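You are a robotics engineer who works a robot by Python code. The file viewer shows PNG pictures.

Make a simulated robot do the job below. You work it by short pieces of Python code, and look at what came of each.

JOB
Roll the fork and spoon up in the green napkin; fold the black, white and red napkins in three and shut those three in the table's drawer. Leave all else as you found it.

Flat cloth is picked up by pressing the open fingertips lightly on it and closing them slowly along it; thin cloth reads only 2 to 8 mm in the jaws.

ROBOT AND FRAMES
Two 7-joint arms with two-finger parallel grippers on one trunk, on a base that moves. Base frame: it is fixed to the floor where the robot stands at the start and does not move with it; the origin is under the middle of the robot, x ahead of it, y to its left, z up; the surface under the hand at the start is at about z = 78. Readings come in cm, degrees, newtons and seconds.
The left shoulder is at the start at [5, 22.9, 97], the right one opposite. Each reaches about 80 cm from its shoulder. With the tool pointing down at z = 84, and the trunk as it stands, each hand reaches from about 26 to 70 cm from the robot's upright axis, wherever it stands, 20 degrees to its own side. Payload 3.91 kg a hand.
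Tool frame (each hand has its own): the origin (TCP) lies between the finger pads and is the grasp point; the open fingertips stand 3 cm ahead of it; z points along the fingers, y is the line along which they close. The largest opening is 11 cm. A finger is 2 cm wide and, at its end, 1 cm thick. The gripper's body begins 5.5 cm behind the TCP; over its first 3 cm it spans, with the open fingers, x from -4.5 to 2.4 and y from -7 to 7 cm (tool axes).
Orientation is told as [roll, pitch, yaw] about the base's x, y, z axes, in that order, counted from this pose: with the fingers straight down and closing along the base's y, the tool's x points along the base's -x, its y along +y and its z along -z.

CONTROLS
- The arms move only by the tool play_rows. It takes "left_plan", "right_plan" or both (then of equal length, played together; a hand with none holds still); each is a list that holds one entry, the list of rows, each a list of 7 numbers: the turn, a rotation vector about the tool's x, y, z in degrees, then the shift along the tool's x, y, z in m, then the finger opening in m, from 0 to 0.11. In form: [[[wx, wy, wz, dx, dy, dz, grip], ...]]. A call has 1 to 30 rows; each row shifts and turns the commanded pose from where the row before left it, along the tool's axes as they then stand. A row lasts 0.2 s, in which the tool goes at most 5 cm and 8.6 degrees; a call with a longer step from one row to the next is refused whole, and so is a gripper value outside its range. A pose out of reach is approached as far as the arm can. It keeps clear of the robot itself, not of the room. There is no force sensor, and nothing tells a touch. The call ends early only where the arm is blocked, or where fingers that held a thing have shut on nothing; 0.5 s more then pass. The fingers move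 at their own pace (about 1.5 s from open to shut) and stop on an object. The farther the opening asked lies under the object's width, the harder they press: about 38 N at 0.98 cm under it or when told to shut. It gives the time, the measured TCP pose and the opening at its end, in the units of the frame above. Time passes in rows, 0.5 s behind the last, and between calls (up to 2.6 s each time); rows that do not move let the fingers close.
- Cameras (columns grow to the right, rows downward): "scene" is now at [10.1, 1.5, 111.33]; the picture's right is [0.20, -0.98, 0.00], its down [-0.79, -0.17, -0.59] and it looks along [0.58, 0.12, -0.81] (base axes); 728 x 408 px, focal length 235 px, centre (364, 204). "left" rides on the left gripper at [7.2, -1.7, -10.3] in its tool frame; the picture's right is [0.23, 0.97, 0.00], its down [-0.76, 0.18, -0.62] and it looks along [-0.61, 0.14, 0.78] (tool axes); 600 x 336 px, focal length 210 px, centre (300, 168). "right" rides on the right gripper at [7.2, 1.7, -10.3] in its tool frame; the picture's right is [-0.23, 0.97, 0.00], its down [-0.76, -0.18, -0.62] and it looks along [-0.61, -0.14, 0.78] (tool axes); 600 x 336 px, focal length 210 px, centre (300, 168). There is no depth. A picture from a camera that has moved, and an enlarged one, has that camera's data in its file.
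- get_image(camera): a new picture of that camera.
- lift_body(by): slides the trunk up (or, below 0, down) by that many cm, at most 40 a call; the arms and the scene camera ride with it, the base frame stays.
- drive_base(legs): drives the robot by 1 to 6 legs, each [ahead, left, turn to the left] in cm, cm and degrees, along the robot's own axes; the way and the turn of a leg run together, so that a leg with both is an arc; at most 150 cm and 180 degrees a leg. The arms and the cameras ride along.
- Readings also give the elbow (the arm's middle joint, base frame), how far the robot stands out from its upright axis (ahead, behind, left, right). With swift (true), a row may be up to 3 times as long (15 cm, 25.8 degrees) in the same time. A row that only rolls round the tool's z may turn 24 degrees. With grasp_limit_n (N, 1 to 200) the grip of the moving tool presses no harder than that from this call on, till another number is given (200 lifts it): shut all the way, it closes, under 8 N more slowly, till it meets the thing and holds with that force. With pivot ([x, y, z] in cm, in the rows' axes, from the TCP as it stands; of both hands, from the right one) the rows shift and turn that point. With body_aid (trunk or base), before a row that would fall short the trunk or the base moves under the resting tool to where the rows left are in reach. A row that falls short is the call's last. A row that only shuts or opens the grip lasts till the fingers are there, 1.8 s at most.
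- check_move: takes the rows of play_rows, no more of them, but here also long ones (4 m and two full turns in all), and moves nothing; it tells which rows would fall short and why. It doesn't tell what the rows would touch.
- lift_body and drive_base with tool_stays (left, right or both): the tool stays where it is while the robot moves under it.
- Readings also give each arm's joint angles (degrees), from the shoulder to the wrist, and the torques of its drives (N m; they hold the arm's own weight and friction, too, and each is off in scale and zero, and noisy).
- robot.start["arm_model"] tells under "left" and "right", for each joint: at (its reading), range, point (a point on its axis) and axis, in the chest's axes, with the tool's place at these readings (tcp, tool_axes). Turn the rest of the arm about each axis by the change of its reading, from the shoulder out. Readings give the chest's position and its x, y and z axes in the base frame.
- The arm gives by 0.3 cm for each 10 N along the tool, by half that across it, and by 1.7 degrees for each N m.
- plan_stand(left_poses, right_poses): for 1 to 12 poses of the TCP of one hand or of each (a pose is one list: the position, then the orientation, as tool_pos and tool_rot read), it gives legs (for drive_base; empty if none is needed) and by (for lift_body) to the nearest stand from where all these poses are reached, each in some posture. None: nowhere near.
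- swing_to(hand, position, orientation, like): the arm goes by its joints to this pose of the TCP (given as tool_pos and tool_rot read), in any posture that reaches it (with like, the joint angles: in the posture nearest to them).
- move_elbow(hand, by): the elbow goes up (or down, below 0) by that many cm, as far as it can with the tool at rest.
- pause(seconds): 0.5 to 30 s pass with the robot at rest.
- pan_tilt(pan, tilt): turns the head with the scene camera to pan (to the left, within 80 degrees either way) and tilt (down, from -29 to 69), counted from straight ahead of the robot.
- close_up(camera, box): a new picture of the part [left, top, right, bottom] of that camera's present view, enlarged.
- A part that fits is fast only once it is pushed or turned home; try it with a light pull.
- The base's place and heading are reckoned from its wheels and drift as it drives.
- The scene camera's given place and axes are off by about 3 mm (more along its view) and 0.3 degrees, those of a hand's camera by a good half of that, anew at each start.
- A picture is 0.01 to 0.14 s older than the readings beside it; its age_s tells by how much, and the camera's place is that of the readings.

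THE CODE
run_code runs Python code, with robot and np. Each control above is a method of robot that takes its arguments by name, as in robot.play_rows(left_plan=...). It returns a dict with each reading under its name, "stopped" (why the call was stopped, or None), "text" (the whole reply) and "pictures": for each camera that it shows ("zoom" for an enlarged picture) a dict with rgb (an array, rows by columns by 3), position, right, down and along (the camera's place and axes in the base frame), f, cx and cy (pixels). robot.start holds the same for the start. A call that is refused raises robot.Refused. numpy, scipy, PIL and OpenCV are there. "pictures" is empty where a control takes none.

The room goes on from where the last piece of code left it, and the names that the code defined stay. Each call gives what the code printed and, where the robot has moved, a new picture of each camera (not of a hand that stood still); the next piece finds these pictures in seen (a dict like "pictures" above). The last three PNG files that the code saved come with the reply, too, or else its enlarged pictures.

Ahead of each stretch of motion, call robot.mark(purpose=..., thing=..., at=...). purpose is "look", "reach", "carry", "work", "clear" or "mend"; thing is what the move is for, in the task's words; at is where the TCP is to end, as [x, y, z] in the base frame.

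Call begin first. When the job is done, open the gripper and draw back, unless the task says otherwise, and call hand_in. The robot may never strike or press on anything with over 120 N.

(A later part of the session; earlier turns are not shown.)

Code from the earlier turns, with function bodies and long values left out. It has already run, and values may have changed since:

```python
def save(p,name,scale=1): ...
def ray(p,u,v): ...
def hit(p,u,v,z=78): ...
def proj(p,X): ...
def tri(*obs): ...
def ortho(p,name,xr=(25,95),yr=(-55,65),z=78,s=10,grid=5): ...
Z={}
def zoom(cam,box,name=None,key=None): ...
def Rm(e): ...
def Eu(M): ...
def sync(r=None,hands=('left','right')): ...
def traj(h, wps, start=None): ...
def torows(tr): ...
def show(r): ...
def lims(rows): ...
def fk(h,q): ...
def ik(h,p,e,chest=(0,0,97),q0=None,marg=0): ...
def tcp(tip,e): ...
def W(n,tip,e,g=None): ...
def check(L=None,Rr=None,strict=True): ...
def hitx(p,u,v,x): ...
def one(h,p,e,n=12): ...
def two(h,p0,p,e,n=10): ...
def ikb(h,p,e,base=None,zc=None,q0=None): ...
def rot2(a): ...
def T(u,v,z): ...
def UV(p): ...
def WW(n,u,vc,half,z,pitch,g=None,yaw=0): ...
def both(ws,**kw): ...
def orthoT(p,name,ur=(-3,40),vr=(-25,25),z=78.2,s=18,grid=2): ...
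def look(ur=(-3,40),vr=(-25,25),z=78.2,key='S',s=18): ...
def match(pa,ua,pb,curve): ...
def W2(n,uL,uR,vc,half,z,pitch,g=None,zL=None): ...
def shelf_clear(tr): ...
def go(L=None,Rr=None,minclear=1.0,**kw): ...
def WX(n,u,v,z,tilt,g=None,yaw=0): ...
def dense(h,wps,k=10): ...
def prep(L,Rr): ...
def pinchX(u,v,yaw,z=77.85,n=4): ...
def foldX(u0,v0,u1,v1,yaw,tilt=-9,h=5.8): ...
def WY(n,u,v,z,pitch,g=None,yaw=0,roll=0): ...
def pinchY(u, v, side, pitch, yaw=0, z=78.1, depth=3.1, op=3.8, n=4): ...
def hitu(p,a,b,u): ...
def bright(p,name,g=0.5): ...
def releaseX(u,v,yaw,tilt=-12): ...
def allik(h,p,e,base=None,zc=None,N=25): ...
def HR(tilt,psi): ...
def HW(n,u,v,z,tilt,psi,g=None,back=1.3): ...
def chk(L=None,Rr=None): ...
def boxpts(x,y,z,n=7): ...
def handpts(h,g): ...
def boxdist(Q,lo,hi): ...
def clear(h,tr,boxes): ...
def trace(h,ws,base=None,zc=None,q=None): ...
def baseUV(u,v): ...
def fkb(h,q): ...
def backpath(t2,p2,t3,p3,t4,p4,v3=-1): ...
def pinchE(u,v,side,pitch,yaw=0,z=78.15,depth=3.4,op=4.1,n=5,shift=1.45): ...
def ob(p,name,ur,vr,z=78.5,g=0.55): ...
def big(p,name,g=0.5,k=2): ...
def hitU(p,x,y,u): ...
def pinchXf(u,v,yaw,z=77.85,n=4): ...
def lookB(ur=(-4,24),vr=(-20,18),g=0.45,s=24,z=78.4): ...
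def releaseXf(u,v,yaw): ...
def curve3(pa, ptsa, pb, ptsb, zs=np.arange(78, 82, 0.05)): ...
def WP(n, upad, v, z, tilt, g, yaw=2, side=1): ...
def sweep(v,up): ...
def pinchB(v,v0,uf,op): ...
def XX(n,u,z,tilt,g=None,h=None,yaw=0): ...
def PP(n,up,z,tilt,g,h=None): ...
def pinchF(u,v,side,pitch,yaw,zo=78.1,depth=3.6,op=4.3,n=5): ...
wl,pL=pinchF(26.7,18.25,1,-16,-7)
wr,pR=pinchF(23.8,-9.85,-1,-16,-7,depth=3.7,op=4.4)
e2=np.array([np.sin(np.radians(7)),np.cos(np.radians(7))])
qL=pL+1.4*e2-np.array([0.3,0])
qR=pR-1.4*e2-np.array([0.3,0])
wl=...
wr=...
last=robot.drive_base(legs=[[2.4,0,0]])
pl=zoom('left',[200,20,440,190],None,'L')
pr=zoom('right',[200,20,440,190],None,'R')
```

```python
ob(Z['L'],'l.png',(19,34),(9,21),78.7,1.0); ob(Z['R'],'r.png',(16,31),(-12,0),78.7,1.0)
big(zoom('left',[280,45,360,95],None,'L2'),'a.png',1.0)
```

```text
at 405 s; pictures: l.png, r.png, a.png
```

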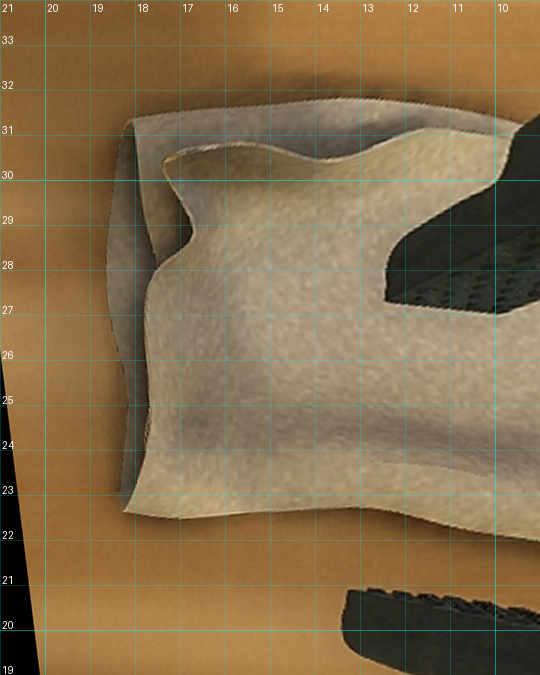

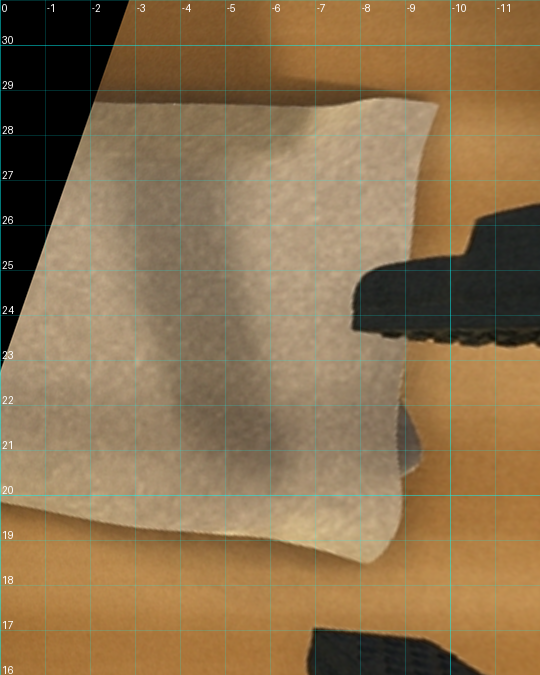

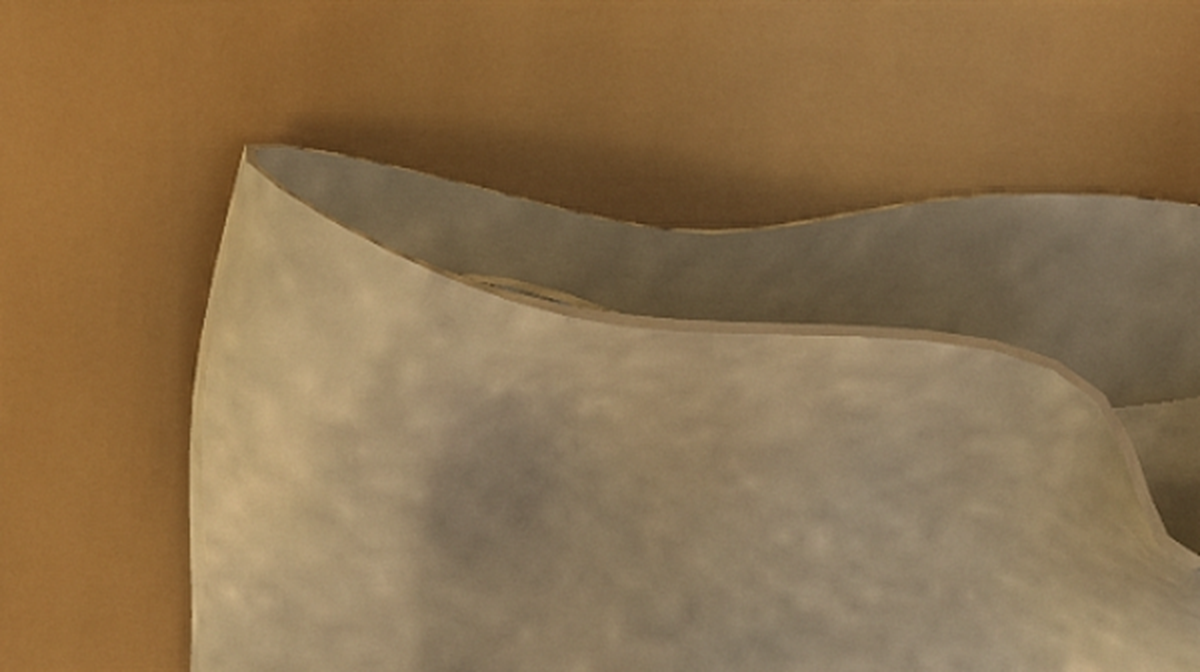

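```python
def pinchA(v,uf,op,z,yaw): return [WP(5,uf,v,z,1.5,op,yaw),WP(1,uf,v,z,1.5,op,yaw),WP(4,uf-0.2,v,z-0.03,2.5,op/2,yaw),WP(4,uf-0.45,v,z-0.08,3,0,yaw),(1,None,None,None)]
wl=pinchA(14.2,26.5,4.7,78.38,-9); wr=pinchA(-5.6,23.0,4.7,78.2,-9)
robot.mark(purpose='reach',thing='white napkin',at=list(wl[-2][1]))
go(wl,wr,grasp_limit_n=30)
pl=zoom('left',[200,20,440,190],None,'L'); pr=zoom('right',[200,20,440,190],None,'R'); big(pl,'l.png',1.0); big(pr,'r.png',1.0)
big(zoom('scene',[280,120,410,180],None,'S2'),'s.png',1.0)
```

```text
rows 15 step 1 {'left': (np.float64(1.69), np.float64(1.1)), 'right': (np.float64(1.71), np.float64(1.17))} left hand would fall short: row 13 (row 13: the arm is stretched; short by 0.5 cm and 0.0 degrees; the last pose is in reach with the trunk moved by -5.0 cm; with body_aid the robot looks for a place from which the rows are in reach)
Traceback (most recent call last):
  File "code170", line 5, in <module>
    go(wl,wr,grasp_limit_n=30)
    ~~^^^^^^^^^^^^^^^^^^^^^^^^
  File "code67", line 18, in go
    return _go2(L,Rr,**kw)
  File "code46", line 13, in go
    if not nocheck and not check(L,Rr): raise RuntimeError('out of reach, not played')
                                        ^^^^^^^^^^^^^^^^^^^^^^^^^^^^^^^^^^^^^^^^^^^^^^
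RuntimeError: out of reach, not played
at 405 s; pictures: scene
```

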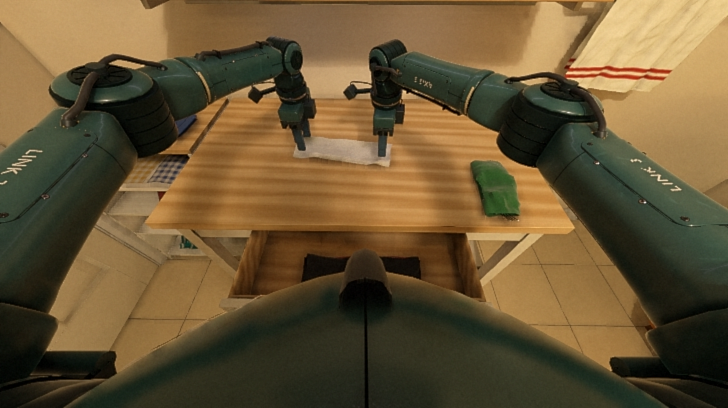

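```python
def pinchA(v,uf,op,z,yaw): return [WP(5,uf,v,z,1.8,op,yaw),WP(1,uf,v,z,1.8,op,yaw),WP(4,uf-0.2,v,z-0.02,4.5,op/2,yaw),WP(4,uf-0.45,v,z-0.03,8,0,yaw),(1,None,None,None)]
wl=pinchA(14.2,26.5,4.7,78.38,-9); wr=pinchA(-5.6,23.0,4.7,78.2,-9)
robot.mark(purpose='reach',thing='white napkin',at=list(wl[-2][1]))
go(wl,wr,grasp_limit_n=30)
pl=zoom('left',[200,20,440,190],None,'L'); pr=zoom('right',[200,20,440,190],None,'R'); big(pl,'l.png',1.0); big(pr,'r.png',1.0)
big(zoom('scene',[280,120,410,180],None,'S2'),'s.png',1.0)
```

```text
t 408.2 stopped None
  left [61.62, 22.08, 81.41] [7.9, 0.0, -96.7] w 0.26 | cmd [61.64 22.08 81.32] [  8.    0.  -96.7] | q [83.6, 8.3, -101.5, 30.4, 95.7, -70.6, -77.1]
  right [58.93, 2.22, 81.24] [8.0, 0.2, -96.6] w 0.72 | cmd [58.94  2.16 81.14] [  8.    0.  -96.7] | q [80.6, -1.4, -92.4, 36.2, -99.8, 75.8, -41.4]
at 408 s; pictures: scene, right, left, l.png, r.png, s.png
```

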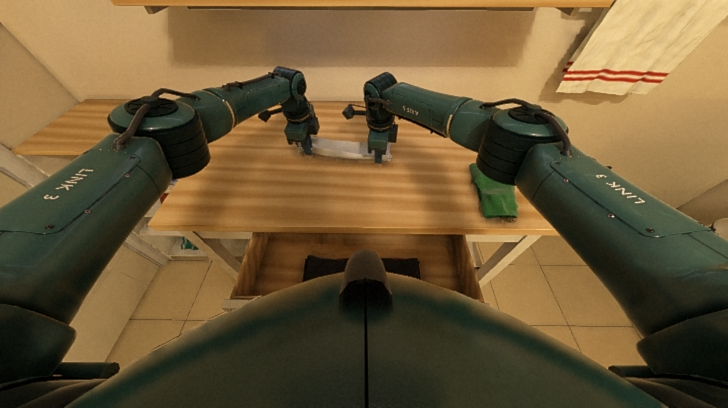

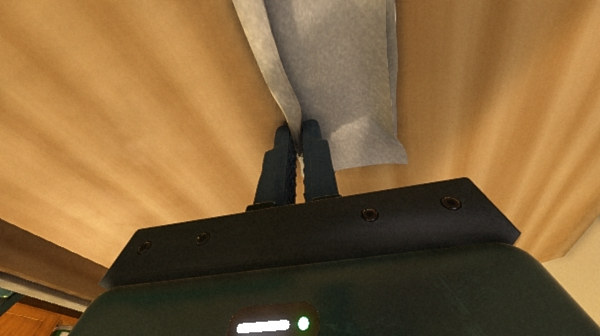

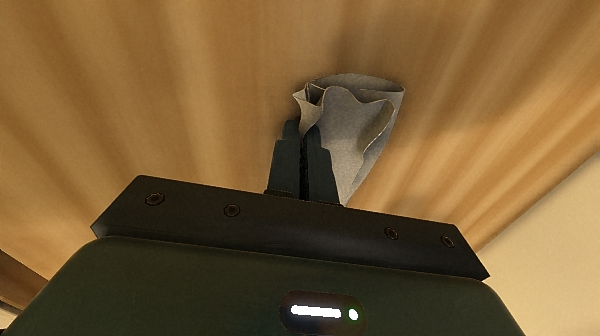

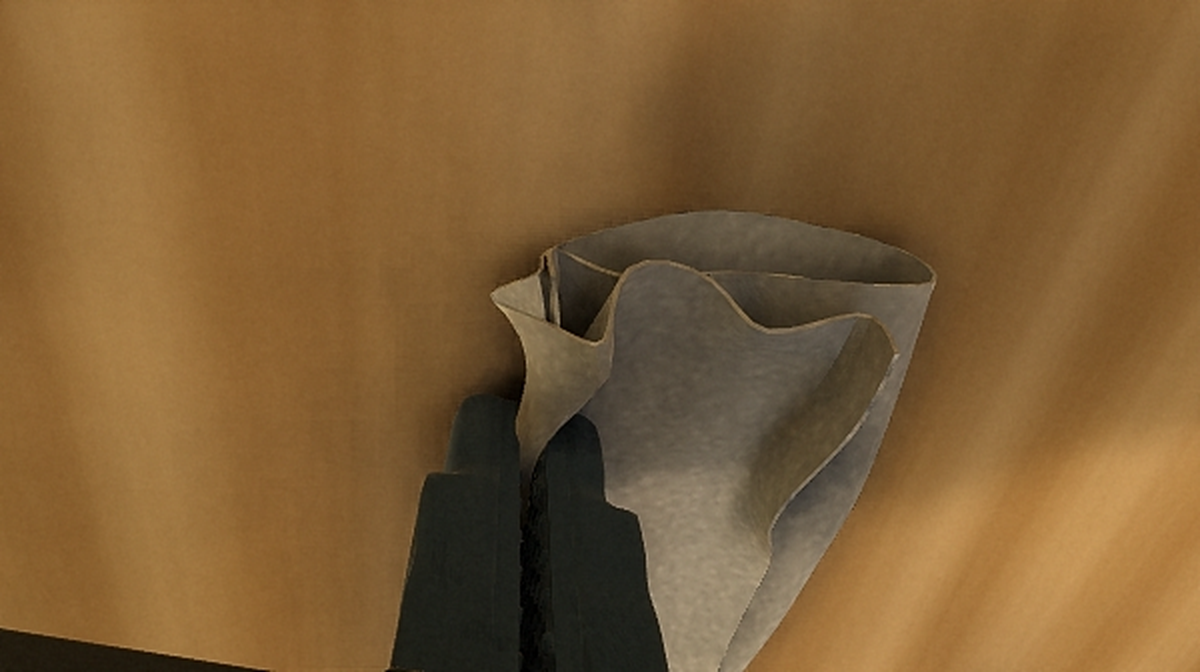

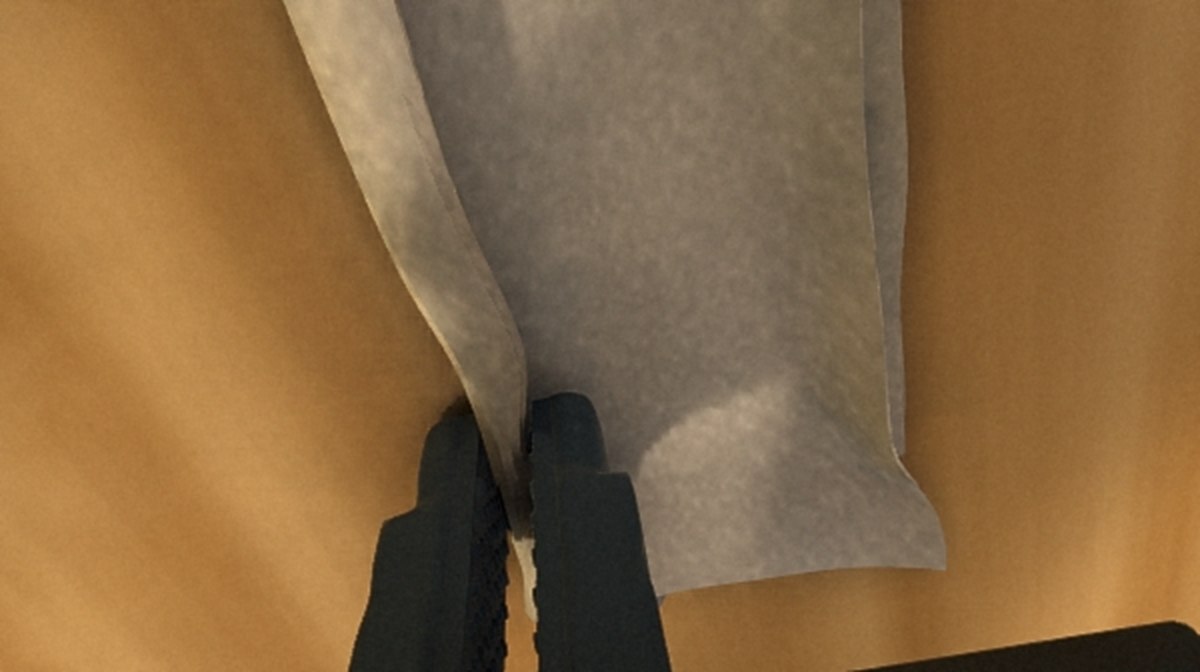

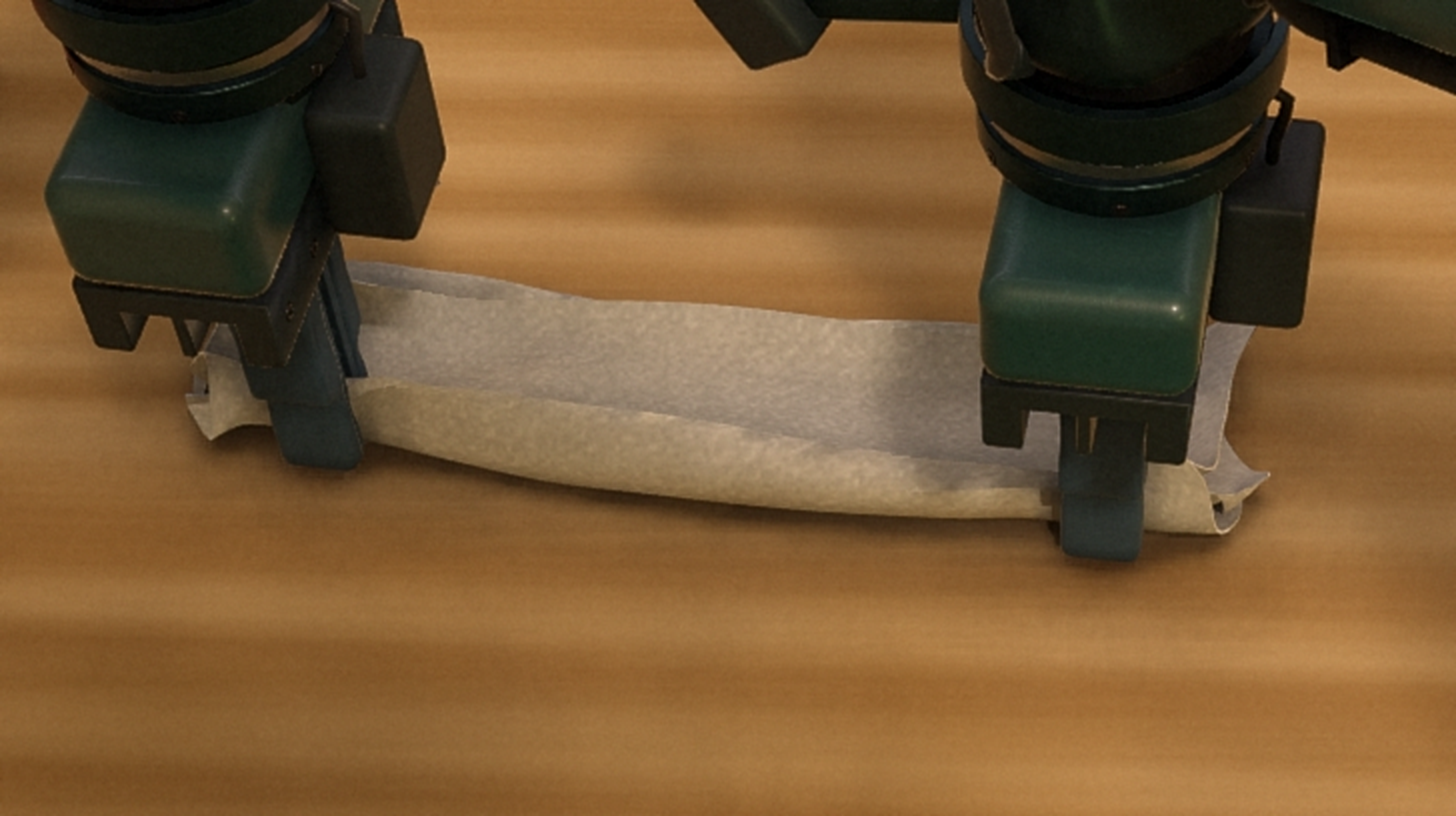

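```python
a=UV(np.array(last['left_tool_pos'])+3*Rm(last['left_tool_rot'])[:,2]); b=UV(np.array(last['right_tool_pos'])+3*Rm(last['right_tool_rot'])[:,2]); print(a,b,last['chest position'])
hw=np.linalg.norm((a-b)[:2])/2+0.05; print(hw)
def XY(n,u,v,z,tilt,yaw,g=None,h=None):
    h=h or hw; s,c=np.sin(np.radians(-yaw)),np.cos(np.radians(yaw))
    return WX(n,u+h*s,v+h*c,z,tilt,g,yaw+0.5*(yaw<-1)),WX(n,u-h*s,v-h*c,z,tilt,g,yaw+0.5*(yaw<-1))
robot.mark(purpose='carry',thing='white napkin',at=list(T(-9,9,73.5)))
both([XY(7,15.0,2.5,82.0,7,-5)])
pl=zoom('left',[200,20,440,190],None,'L'); pr=zoom('right',[200,20,440,190],None,'R'); big(pl,'l.png',1.0); big(pr,'r.png',1.0)
big(zoom('scene',[285,130,425,195],None,'S2'),'s.png',1.0)
```

```text
[26.  14.2 78.4] [22.5 -5.5 78.3] [-3.87, 2.97, 109.89]
10.054249097258625
t 410.0 stopped None
  left [51.57, 19.99, 85.03] [6.9, 0.2, -92.4] w 0.26 | cmd [51.6  19.96 84.98] [  7.    0.  -92.2] | q [93.1, 27.2, -106.1, 78.0, 90.7, -71.5, -44.1]
  right [50.56, -0.13, 85.02] [7.2, 0.1, -92.5] w 0.26 | cmd [50.65 -0.13 84.98] [  7.    0.  -92.2] | q [84.7, 17.6, -92.9, 77.0, -100.6, 81.4, -24.2]
at 410 s; pictures: scene, right, left, l.png, r.png, s.png
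```

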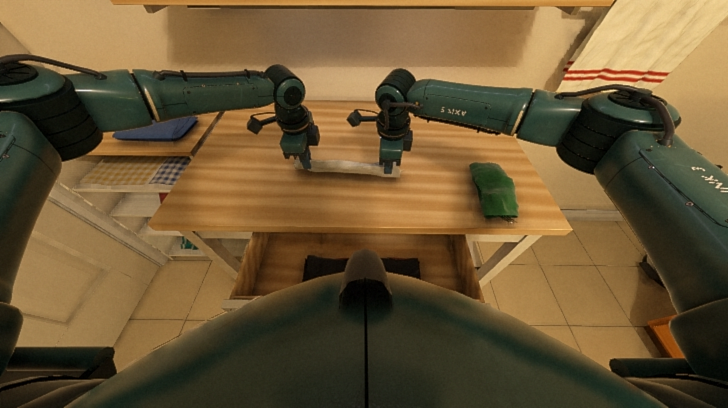

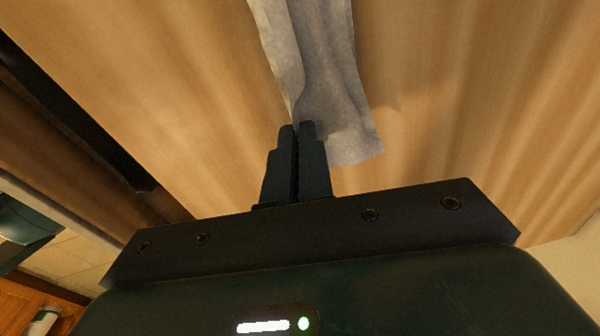

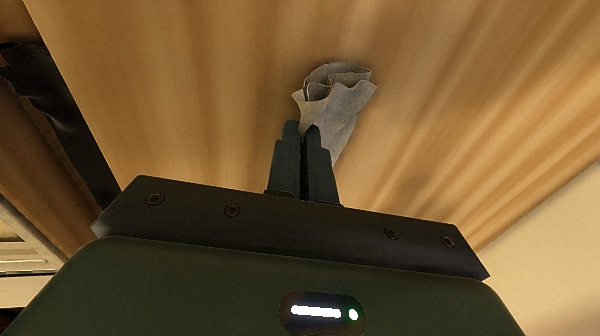

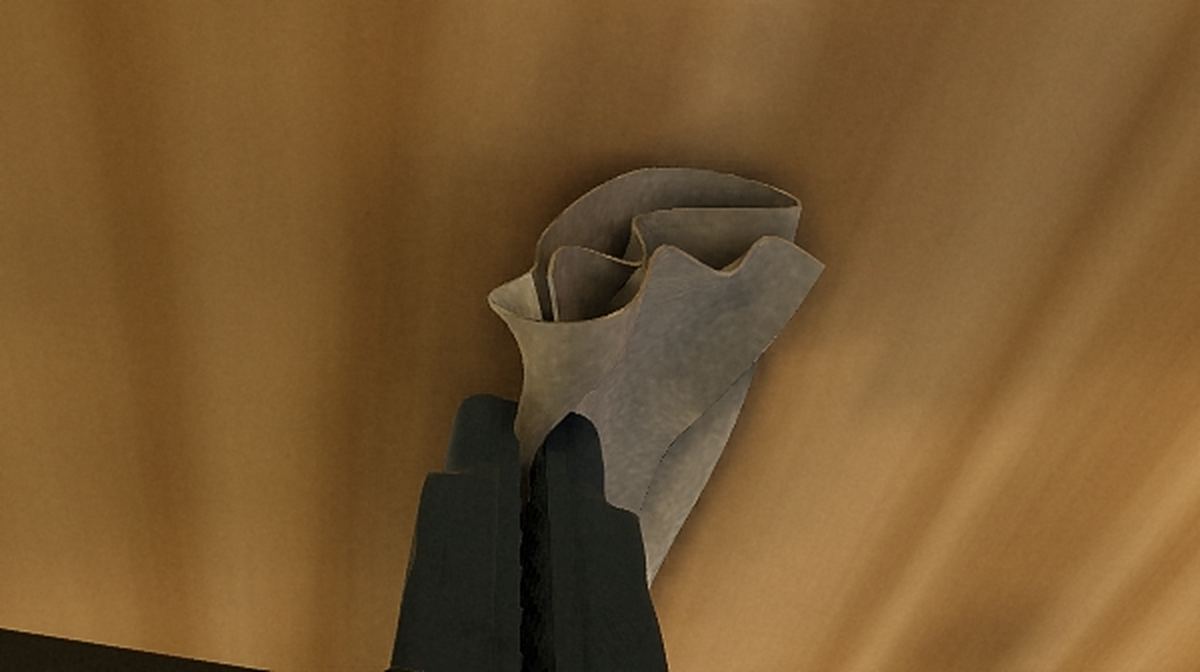

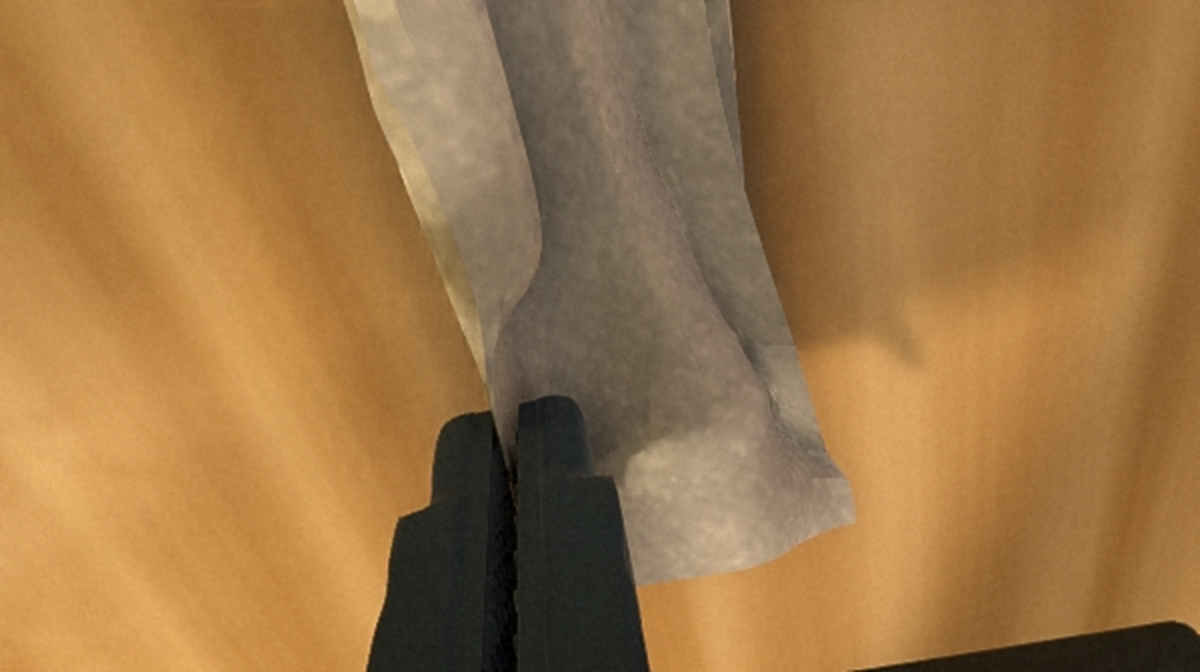

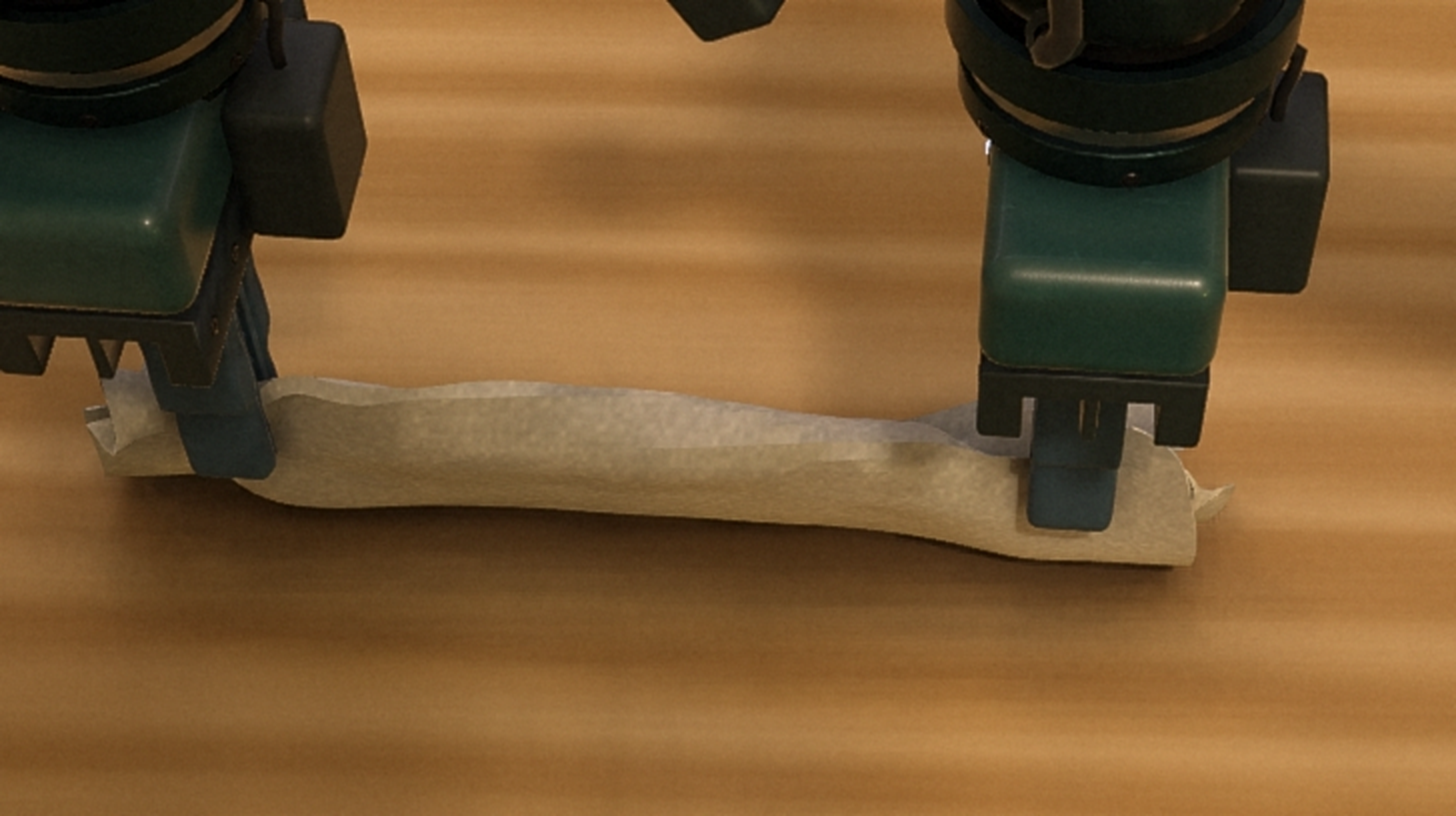

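```python
robot.mark(purpose='mend',thing='white napkin',at=list(T(9,9,82.3)))
both([XY(6,9.0,-0.6,79.2,8,0)])
vc=-0.6; hs=hw
both([PP(4,9.1,79.0,0,3.6),PP(3,7.4,79.5,-4,3.4),PP(5,13.0,83.0,0,4.4)])
pl=zoom('left',[160,20,420,190],None,'L'); pr=zoom('right',[160,20,420,190],None,'R'); big(pl,'l.png',1.0); big(pr,'r.png',1.0); lookB((0,22),(-20,20),1.0,26,78.6)
```

```text
t 411.7 stopped None
  left [44.75, 16.59, 82.19] [8.2, 0.0, -87.9] w 0.26 | cmd [44.8  16.59 82.17] [  8.    0.  -87.7] | q [92.5, 29.2, -109.5, 95.5, 82.4, -68.3, -22.1]
  right [45.57, -3.45, 82.24] [8.0, 0.3, -87.7] w 0.26 | cmd [45.6  -3.5  82.17] [  8.    0.  -87.7] | q [82.0, 27.6, -95.5, 93.9, -105.1, 78.2, -21.0]
t 415.6 stopped None
  left [47.02, 16.71, 86.04] [-0.1, -0.1, -87.9] w 4.47 | cmd [47.01 16.68 86.  ] [  0.    0.  -87.7] | q [93.8, 25.8, -105.1, 83.5, 95.2, -77.0, -34.0]
  right [47.69, -3.47, 85.97] [-0.1, 0.0, -87.6] w 4.49 | cmd [47.82 -3.41 86.  ] [  0.    0.  -87.7] | q [84.8, 23.7, -91.7, 82.5, -94.2, 85.7, -30.5]
at 416 s; pictures: scene, right, left, l.png, r.png, b.png
```

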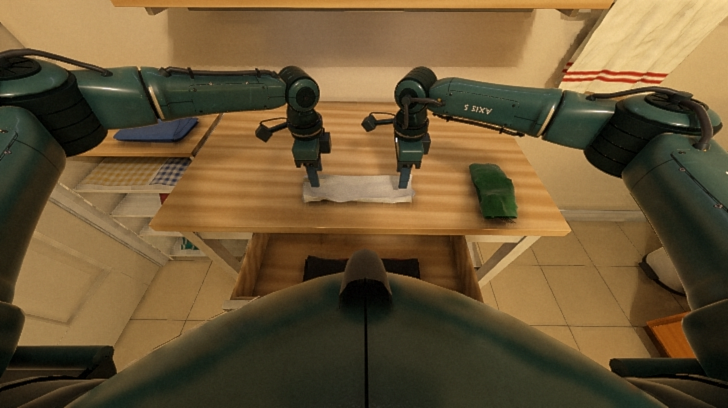

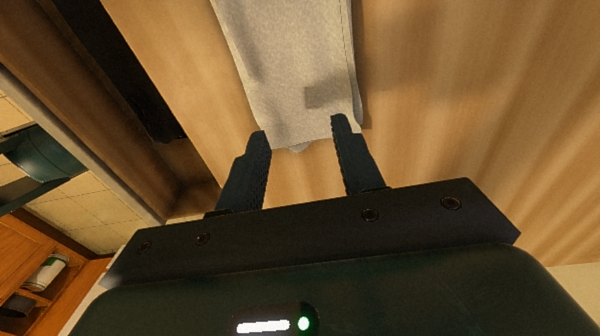

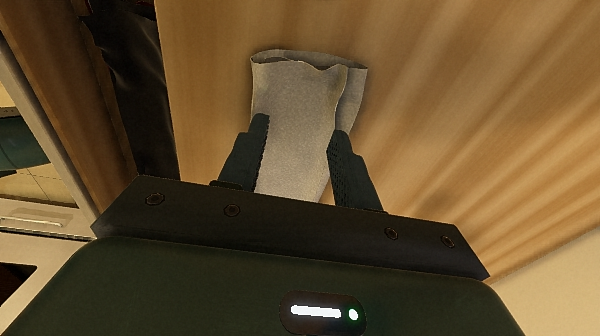

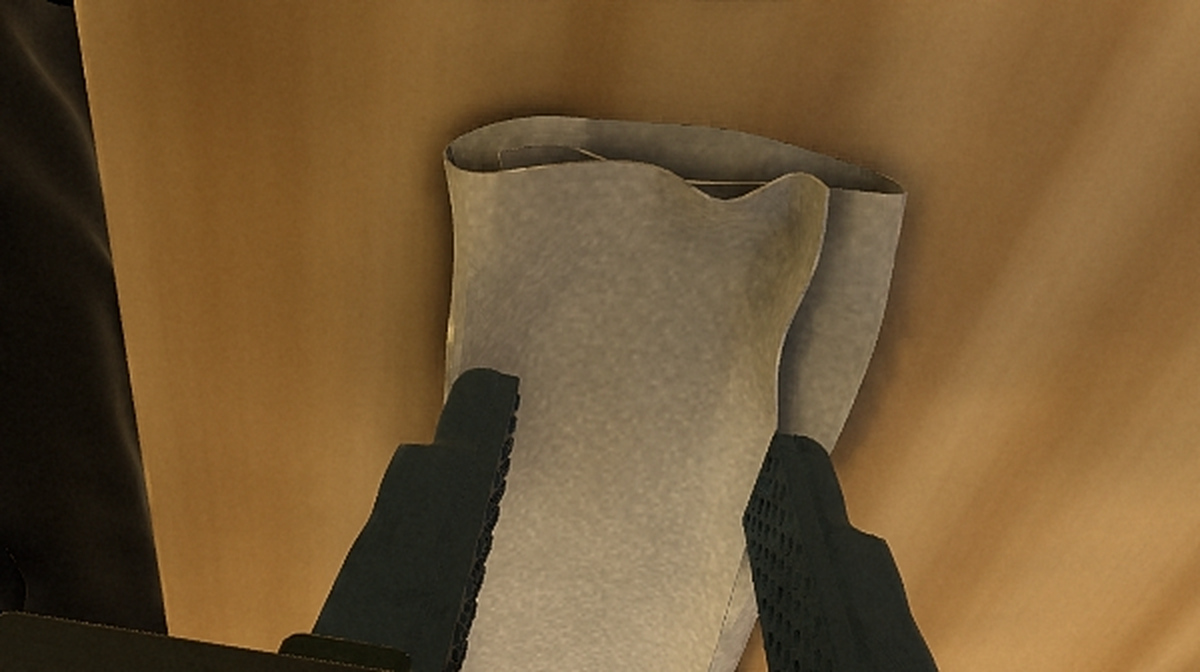

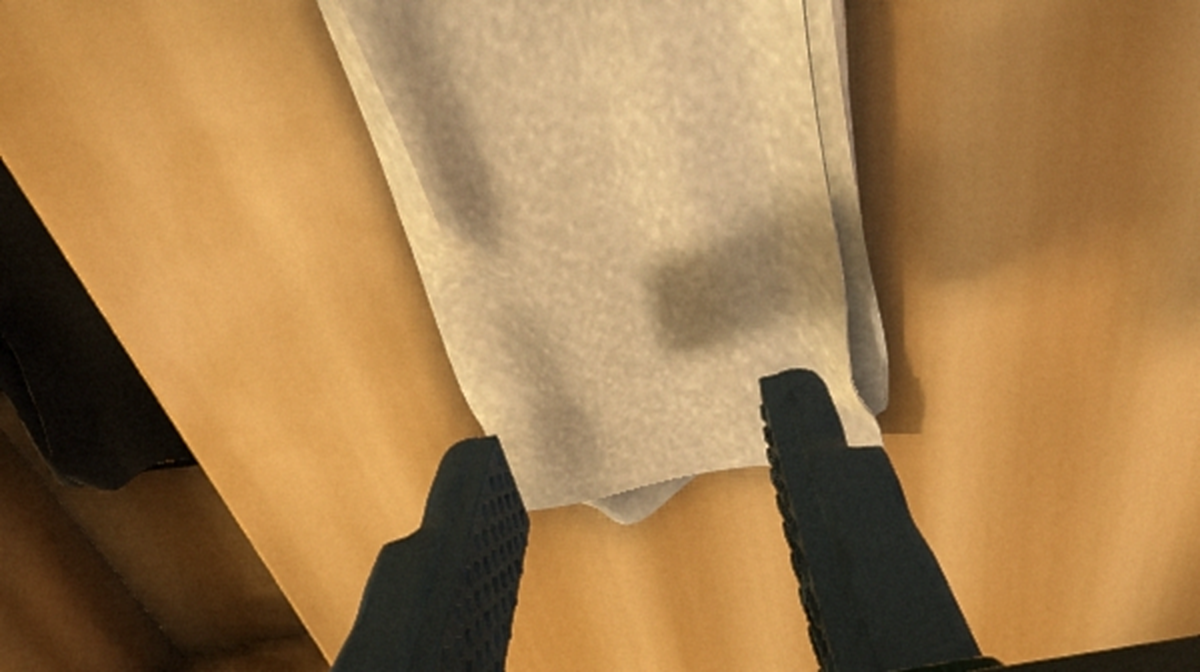

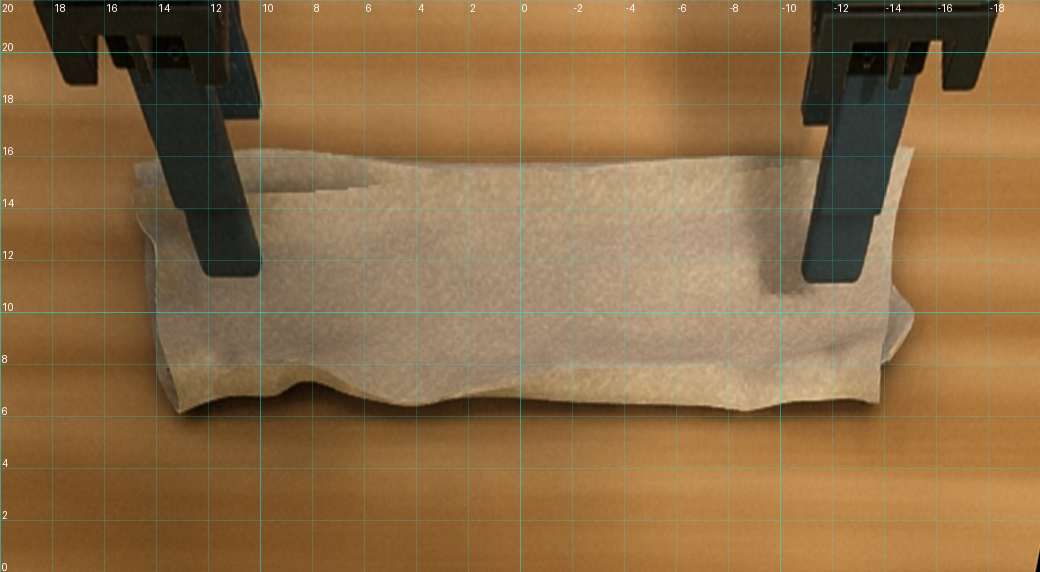

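```python
ob(Z['L'],'l.png',(4,19),(4,16),78.9,1.0); ob(Z['R'],'r.png',(4,19),(-17,-5),78.9,1.0)
```

```text
at 416 s; pictures: l.png, r.png
```

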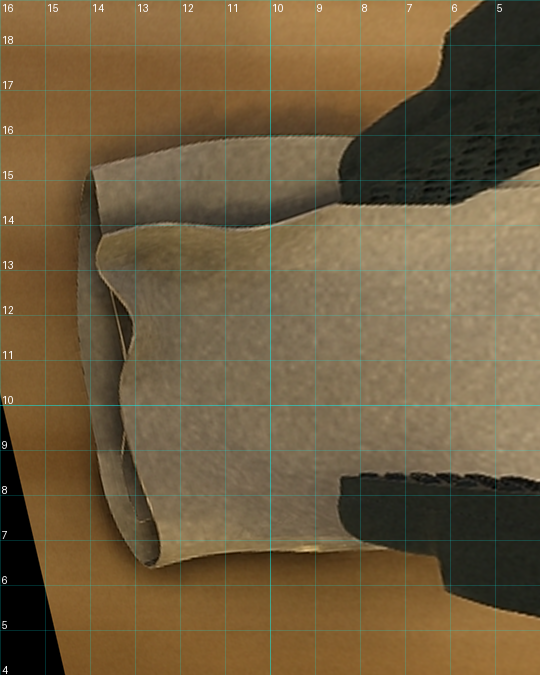

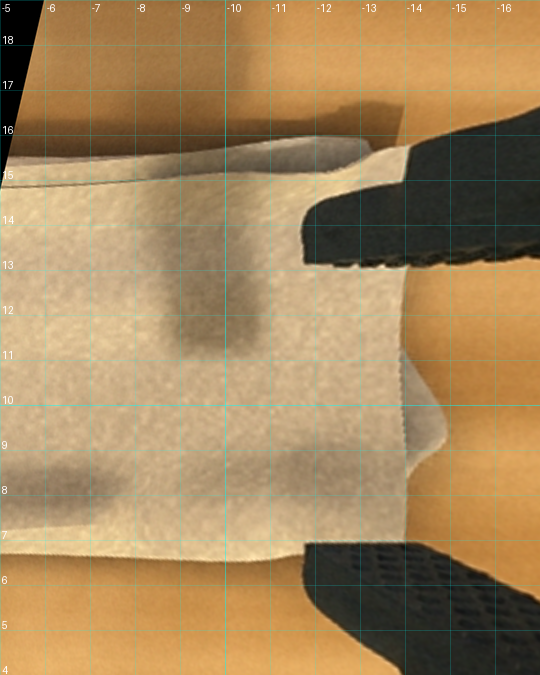

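```python
def pinchBf(v,un,op,z,drag): return [WP(5,un,v,z,-1.6,op,0,-1),WP(1,un,v,z,-1.6,op,0,-1),WP(4,un+drag/2,v,z-0.04,-2.5,op/2,0,-1),WP(4,un+drag,v,z-0.1,-3,0,0,-1),(1,None,None,None)]
wl=pinchBf(9.2,12.0,4.7,78.36,0.9); wr=pinchBf(-10.3,12.3,4.3,78.26,0.5)
robot.mark(purpose='reach',thing='white napkin',at=list(wl[-2][1]))
go(wl,wr,grasp_limit_n=30)
if min(last['left_gripper_width'],last['right_gripper_width'])>0.1:
    robot.mark(purpose='carry',thing='white napkin',at=list(T(-6.3,8.5,73.5)))
    go([WX(5,12.6,9.3,82.6,-2,None,0)],[WX(5,12.5,-10.4,82.6,-2,None,0)])
pl=zoom('left',[160,20,420,190],None,'L'); pr=zoom('right',[160,20,420,190],None,'R'); big(pl,'l.png',1.0);big(pr,'r.png',1.0); big(zoom('scene',[285,150,435,215],None,'S2'),'s.png',1.0)
```

```text
t 418.8 stopped None
  left [49.28, 16.48, 81.47] [-2.6, 0.1, -87.8] w 0.23 | cmd [49.28 16.52 81.26] [ -3.    0.  -87.7] | q [89.0, 20.2, -106.8, 71.3, 96.7, -75.2, -40.6]
  right [49.87, -2.97, 81.36] [-2.9, 0.0, -87.6] w 0.96 | cmd [49.96 -2.97 81.16] [ -3.    0.  -87.7] | q [80.6, 18.4, -92.8, 70.0, -94.1, 83.4, -37.6]
t 420.3 stopped None
  left [48.9, 16.63, 85.66] [-2.2, -0.3, -87.9] w 0.23 | cmd [48.92 16.6  85.6 ] [ -2.    0.  -87.7] | q [92.7, 22.6, -104.4, 75.4, 97.8, -78.9, -39.2]
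  right [49.48, -3.14, 85.55] [-1.9, -0.1, -87.6] w 0.26 | cmd [49.61 -3.09 85.6 ] [ -2.    0.  -87.7] | q [84.4, 20.5, -91.2, 74.9, -92.7, 86.8, -35.2]
at 420 s; pictures: scene, right, left, l.png, r.png, s.png
```

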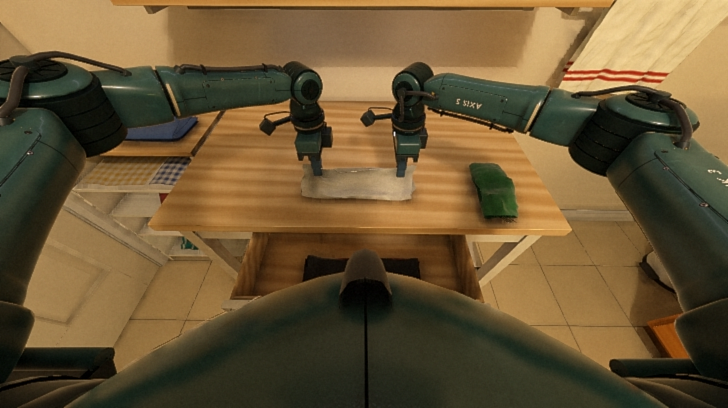

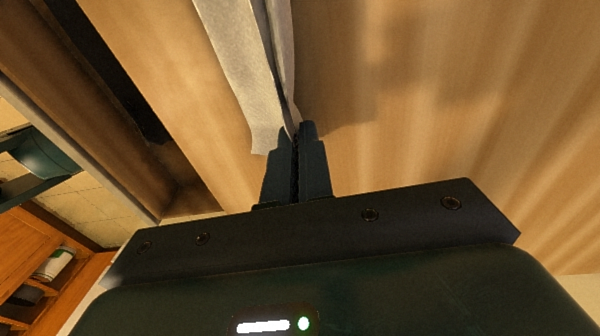

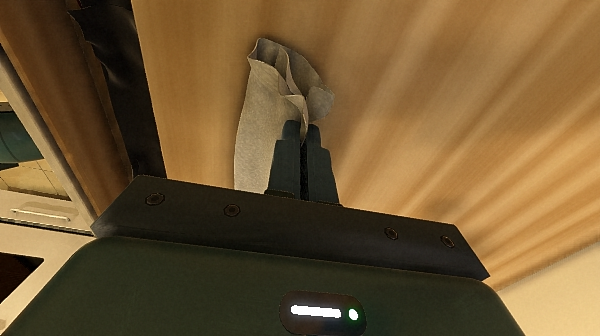

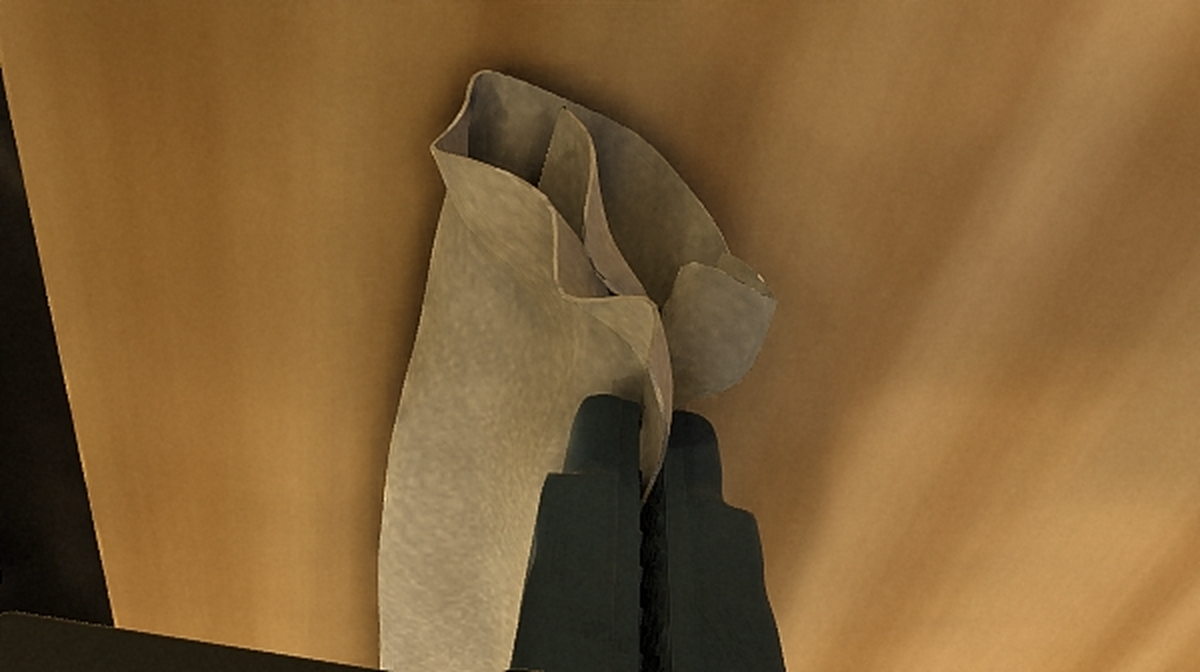

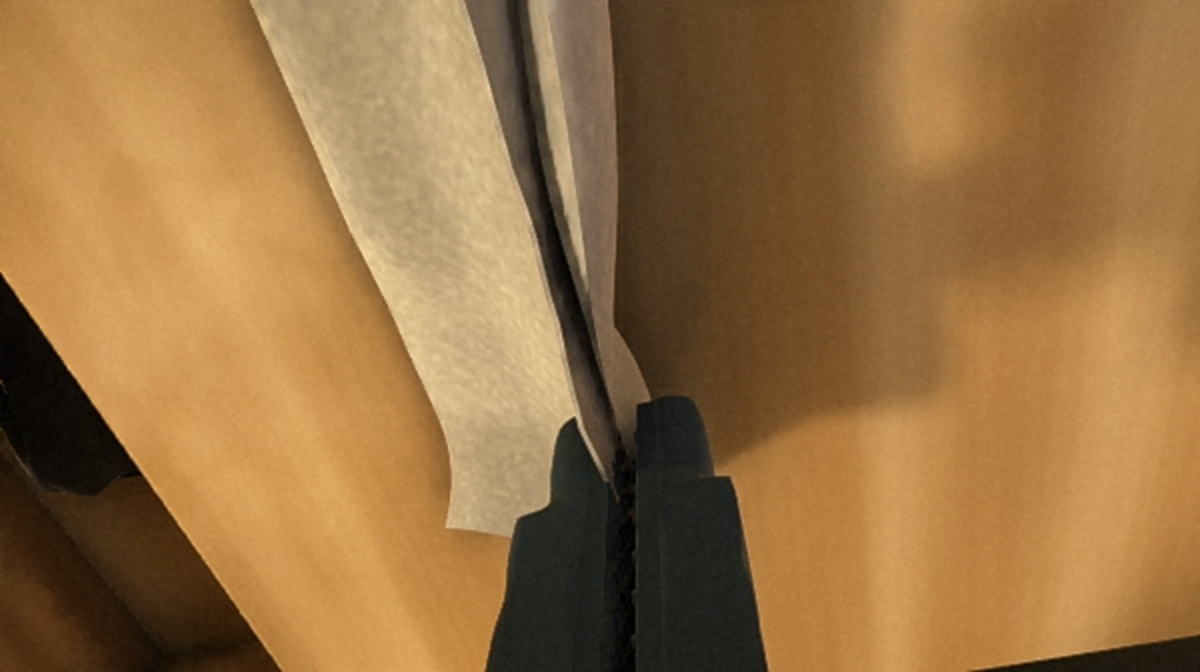

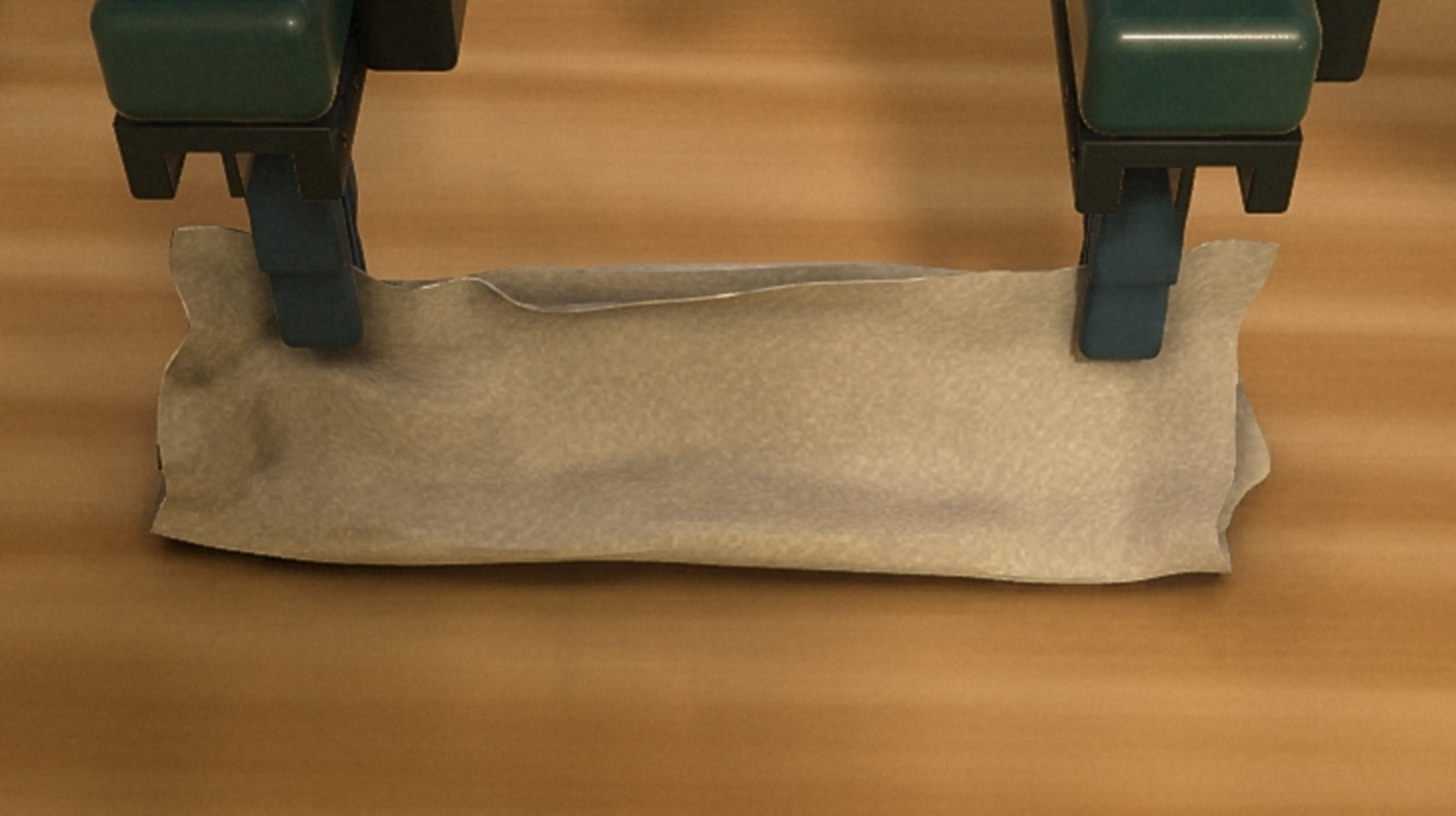

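```python
go([WX(5,9.5,9.0,86.3,0,None,0)],[WX(5,9.4,-10.7,86.3,0,None,0)])
pl=zoom('left',[200,20,400,160],None,'L'); pr=zoom('right',[160,20,420,190],None,'R'); big(pl,'l.png',0.8);big(pr,'r.png',1.0); big(zoom('scene',[285,145,435,215],None,'S2'),'s.png',1.0)
```

```text
t 421.8 stopped None
  left [45.74, 16.27, 89.33] [-0.1, -0.2, -87.8] w 0.23 | cmd [45.73 16.17 89.3 ] [  0.    0.  -87.7] | q [98.2, 27.0, -104.4, 87.7, 98.1, -79.7, -31.6]
  right [46.27, -3.5, 89.31] [0.0, 0.0, -87.6] w 0.26 | cmd [46.42 -3.51 89.3 ] [  0.    0.  -87.7] | q [87.8, 25.5, -89.6, 87.4, -92.0, 89.4, -27.6]
at 422 s; pictures: scene, right, left, l.png, r.png, s.png
```

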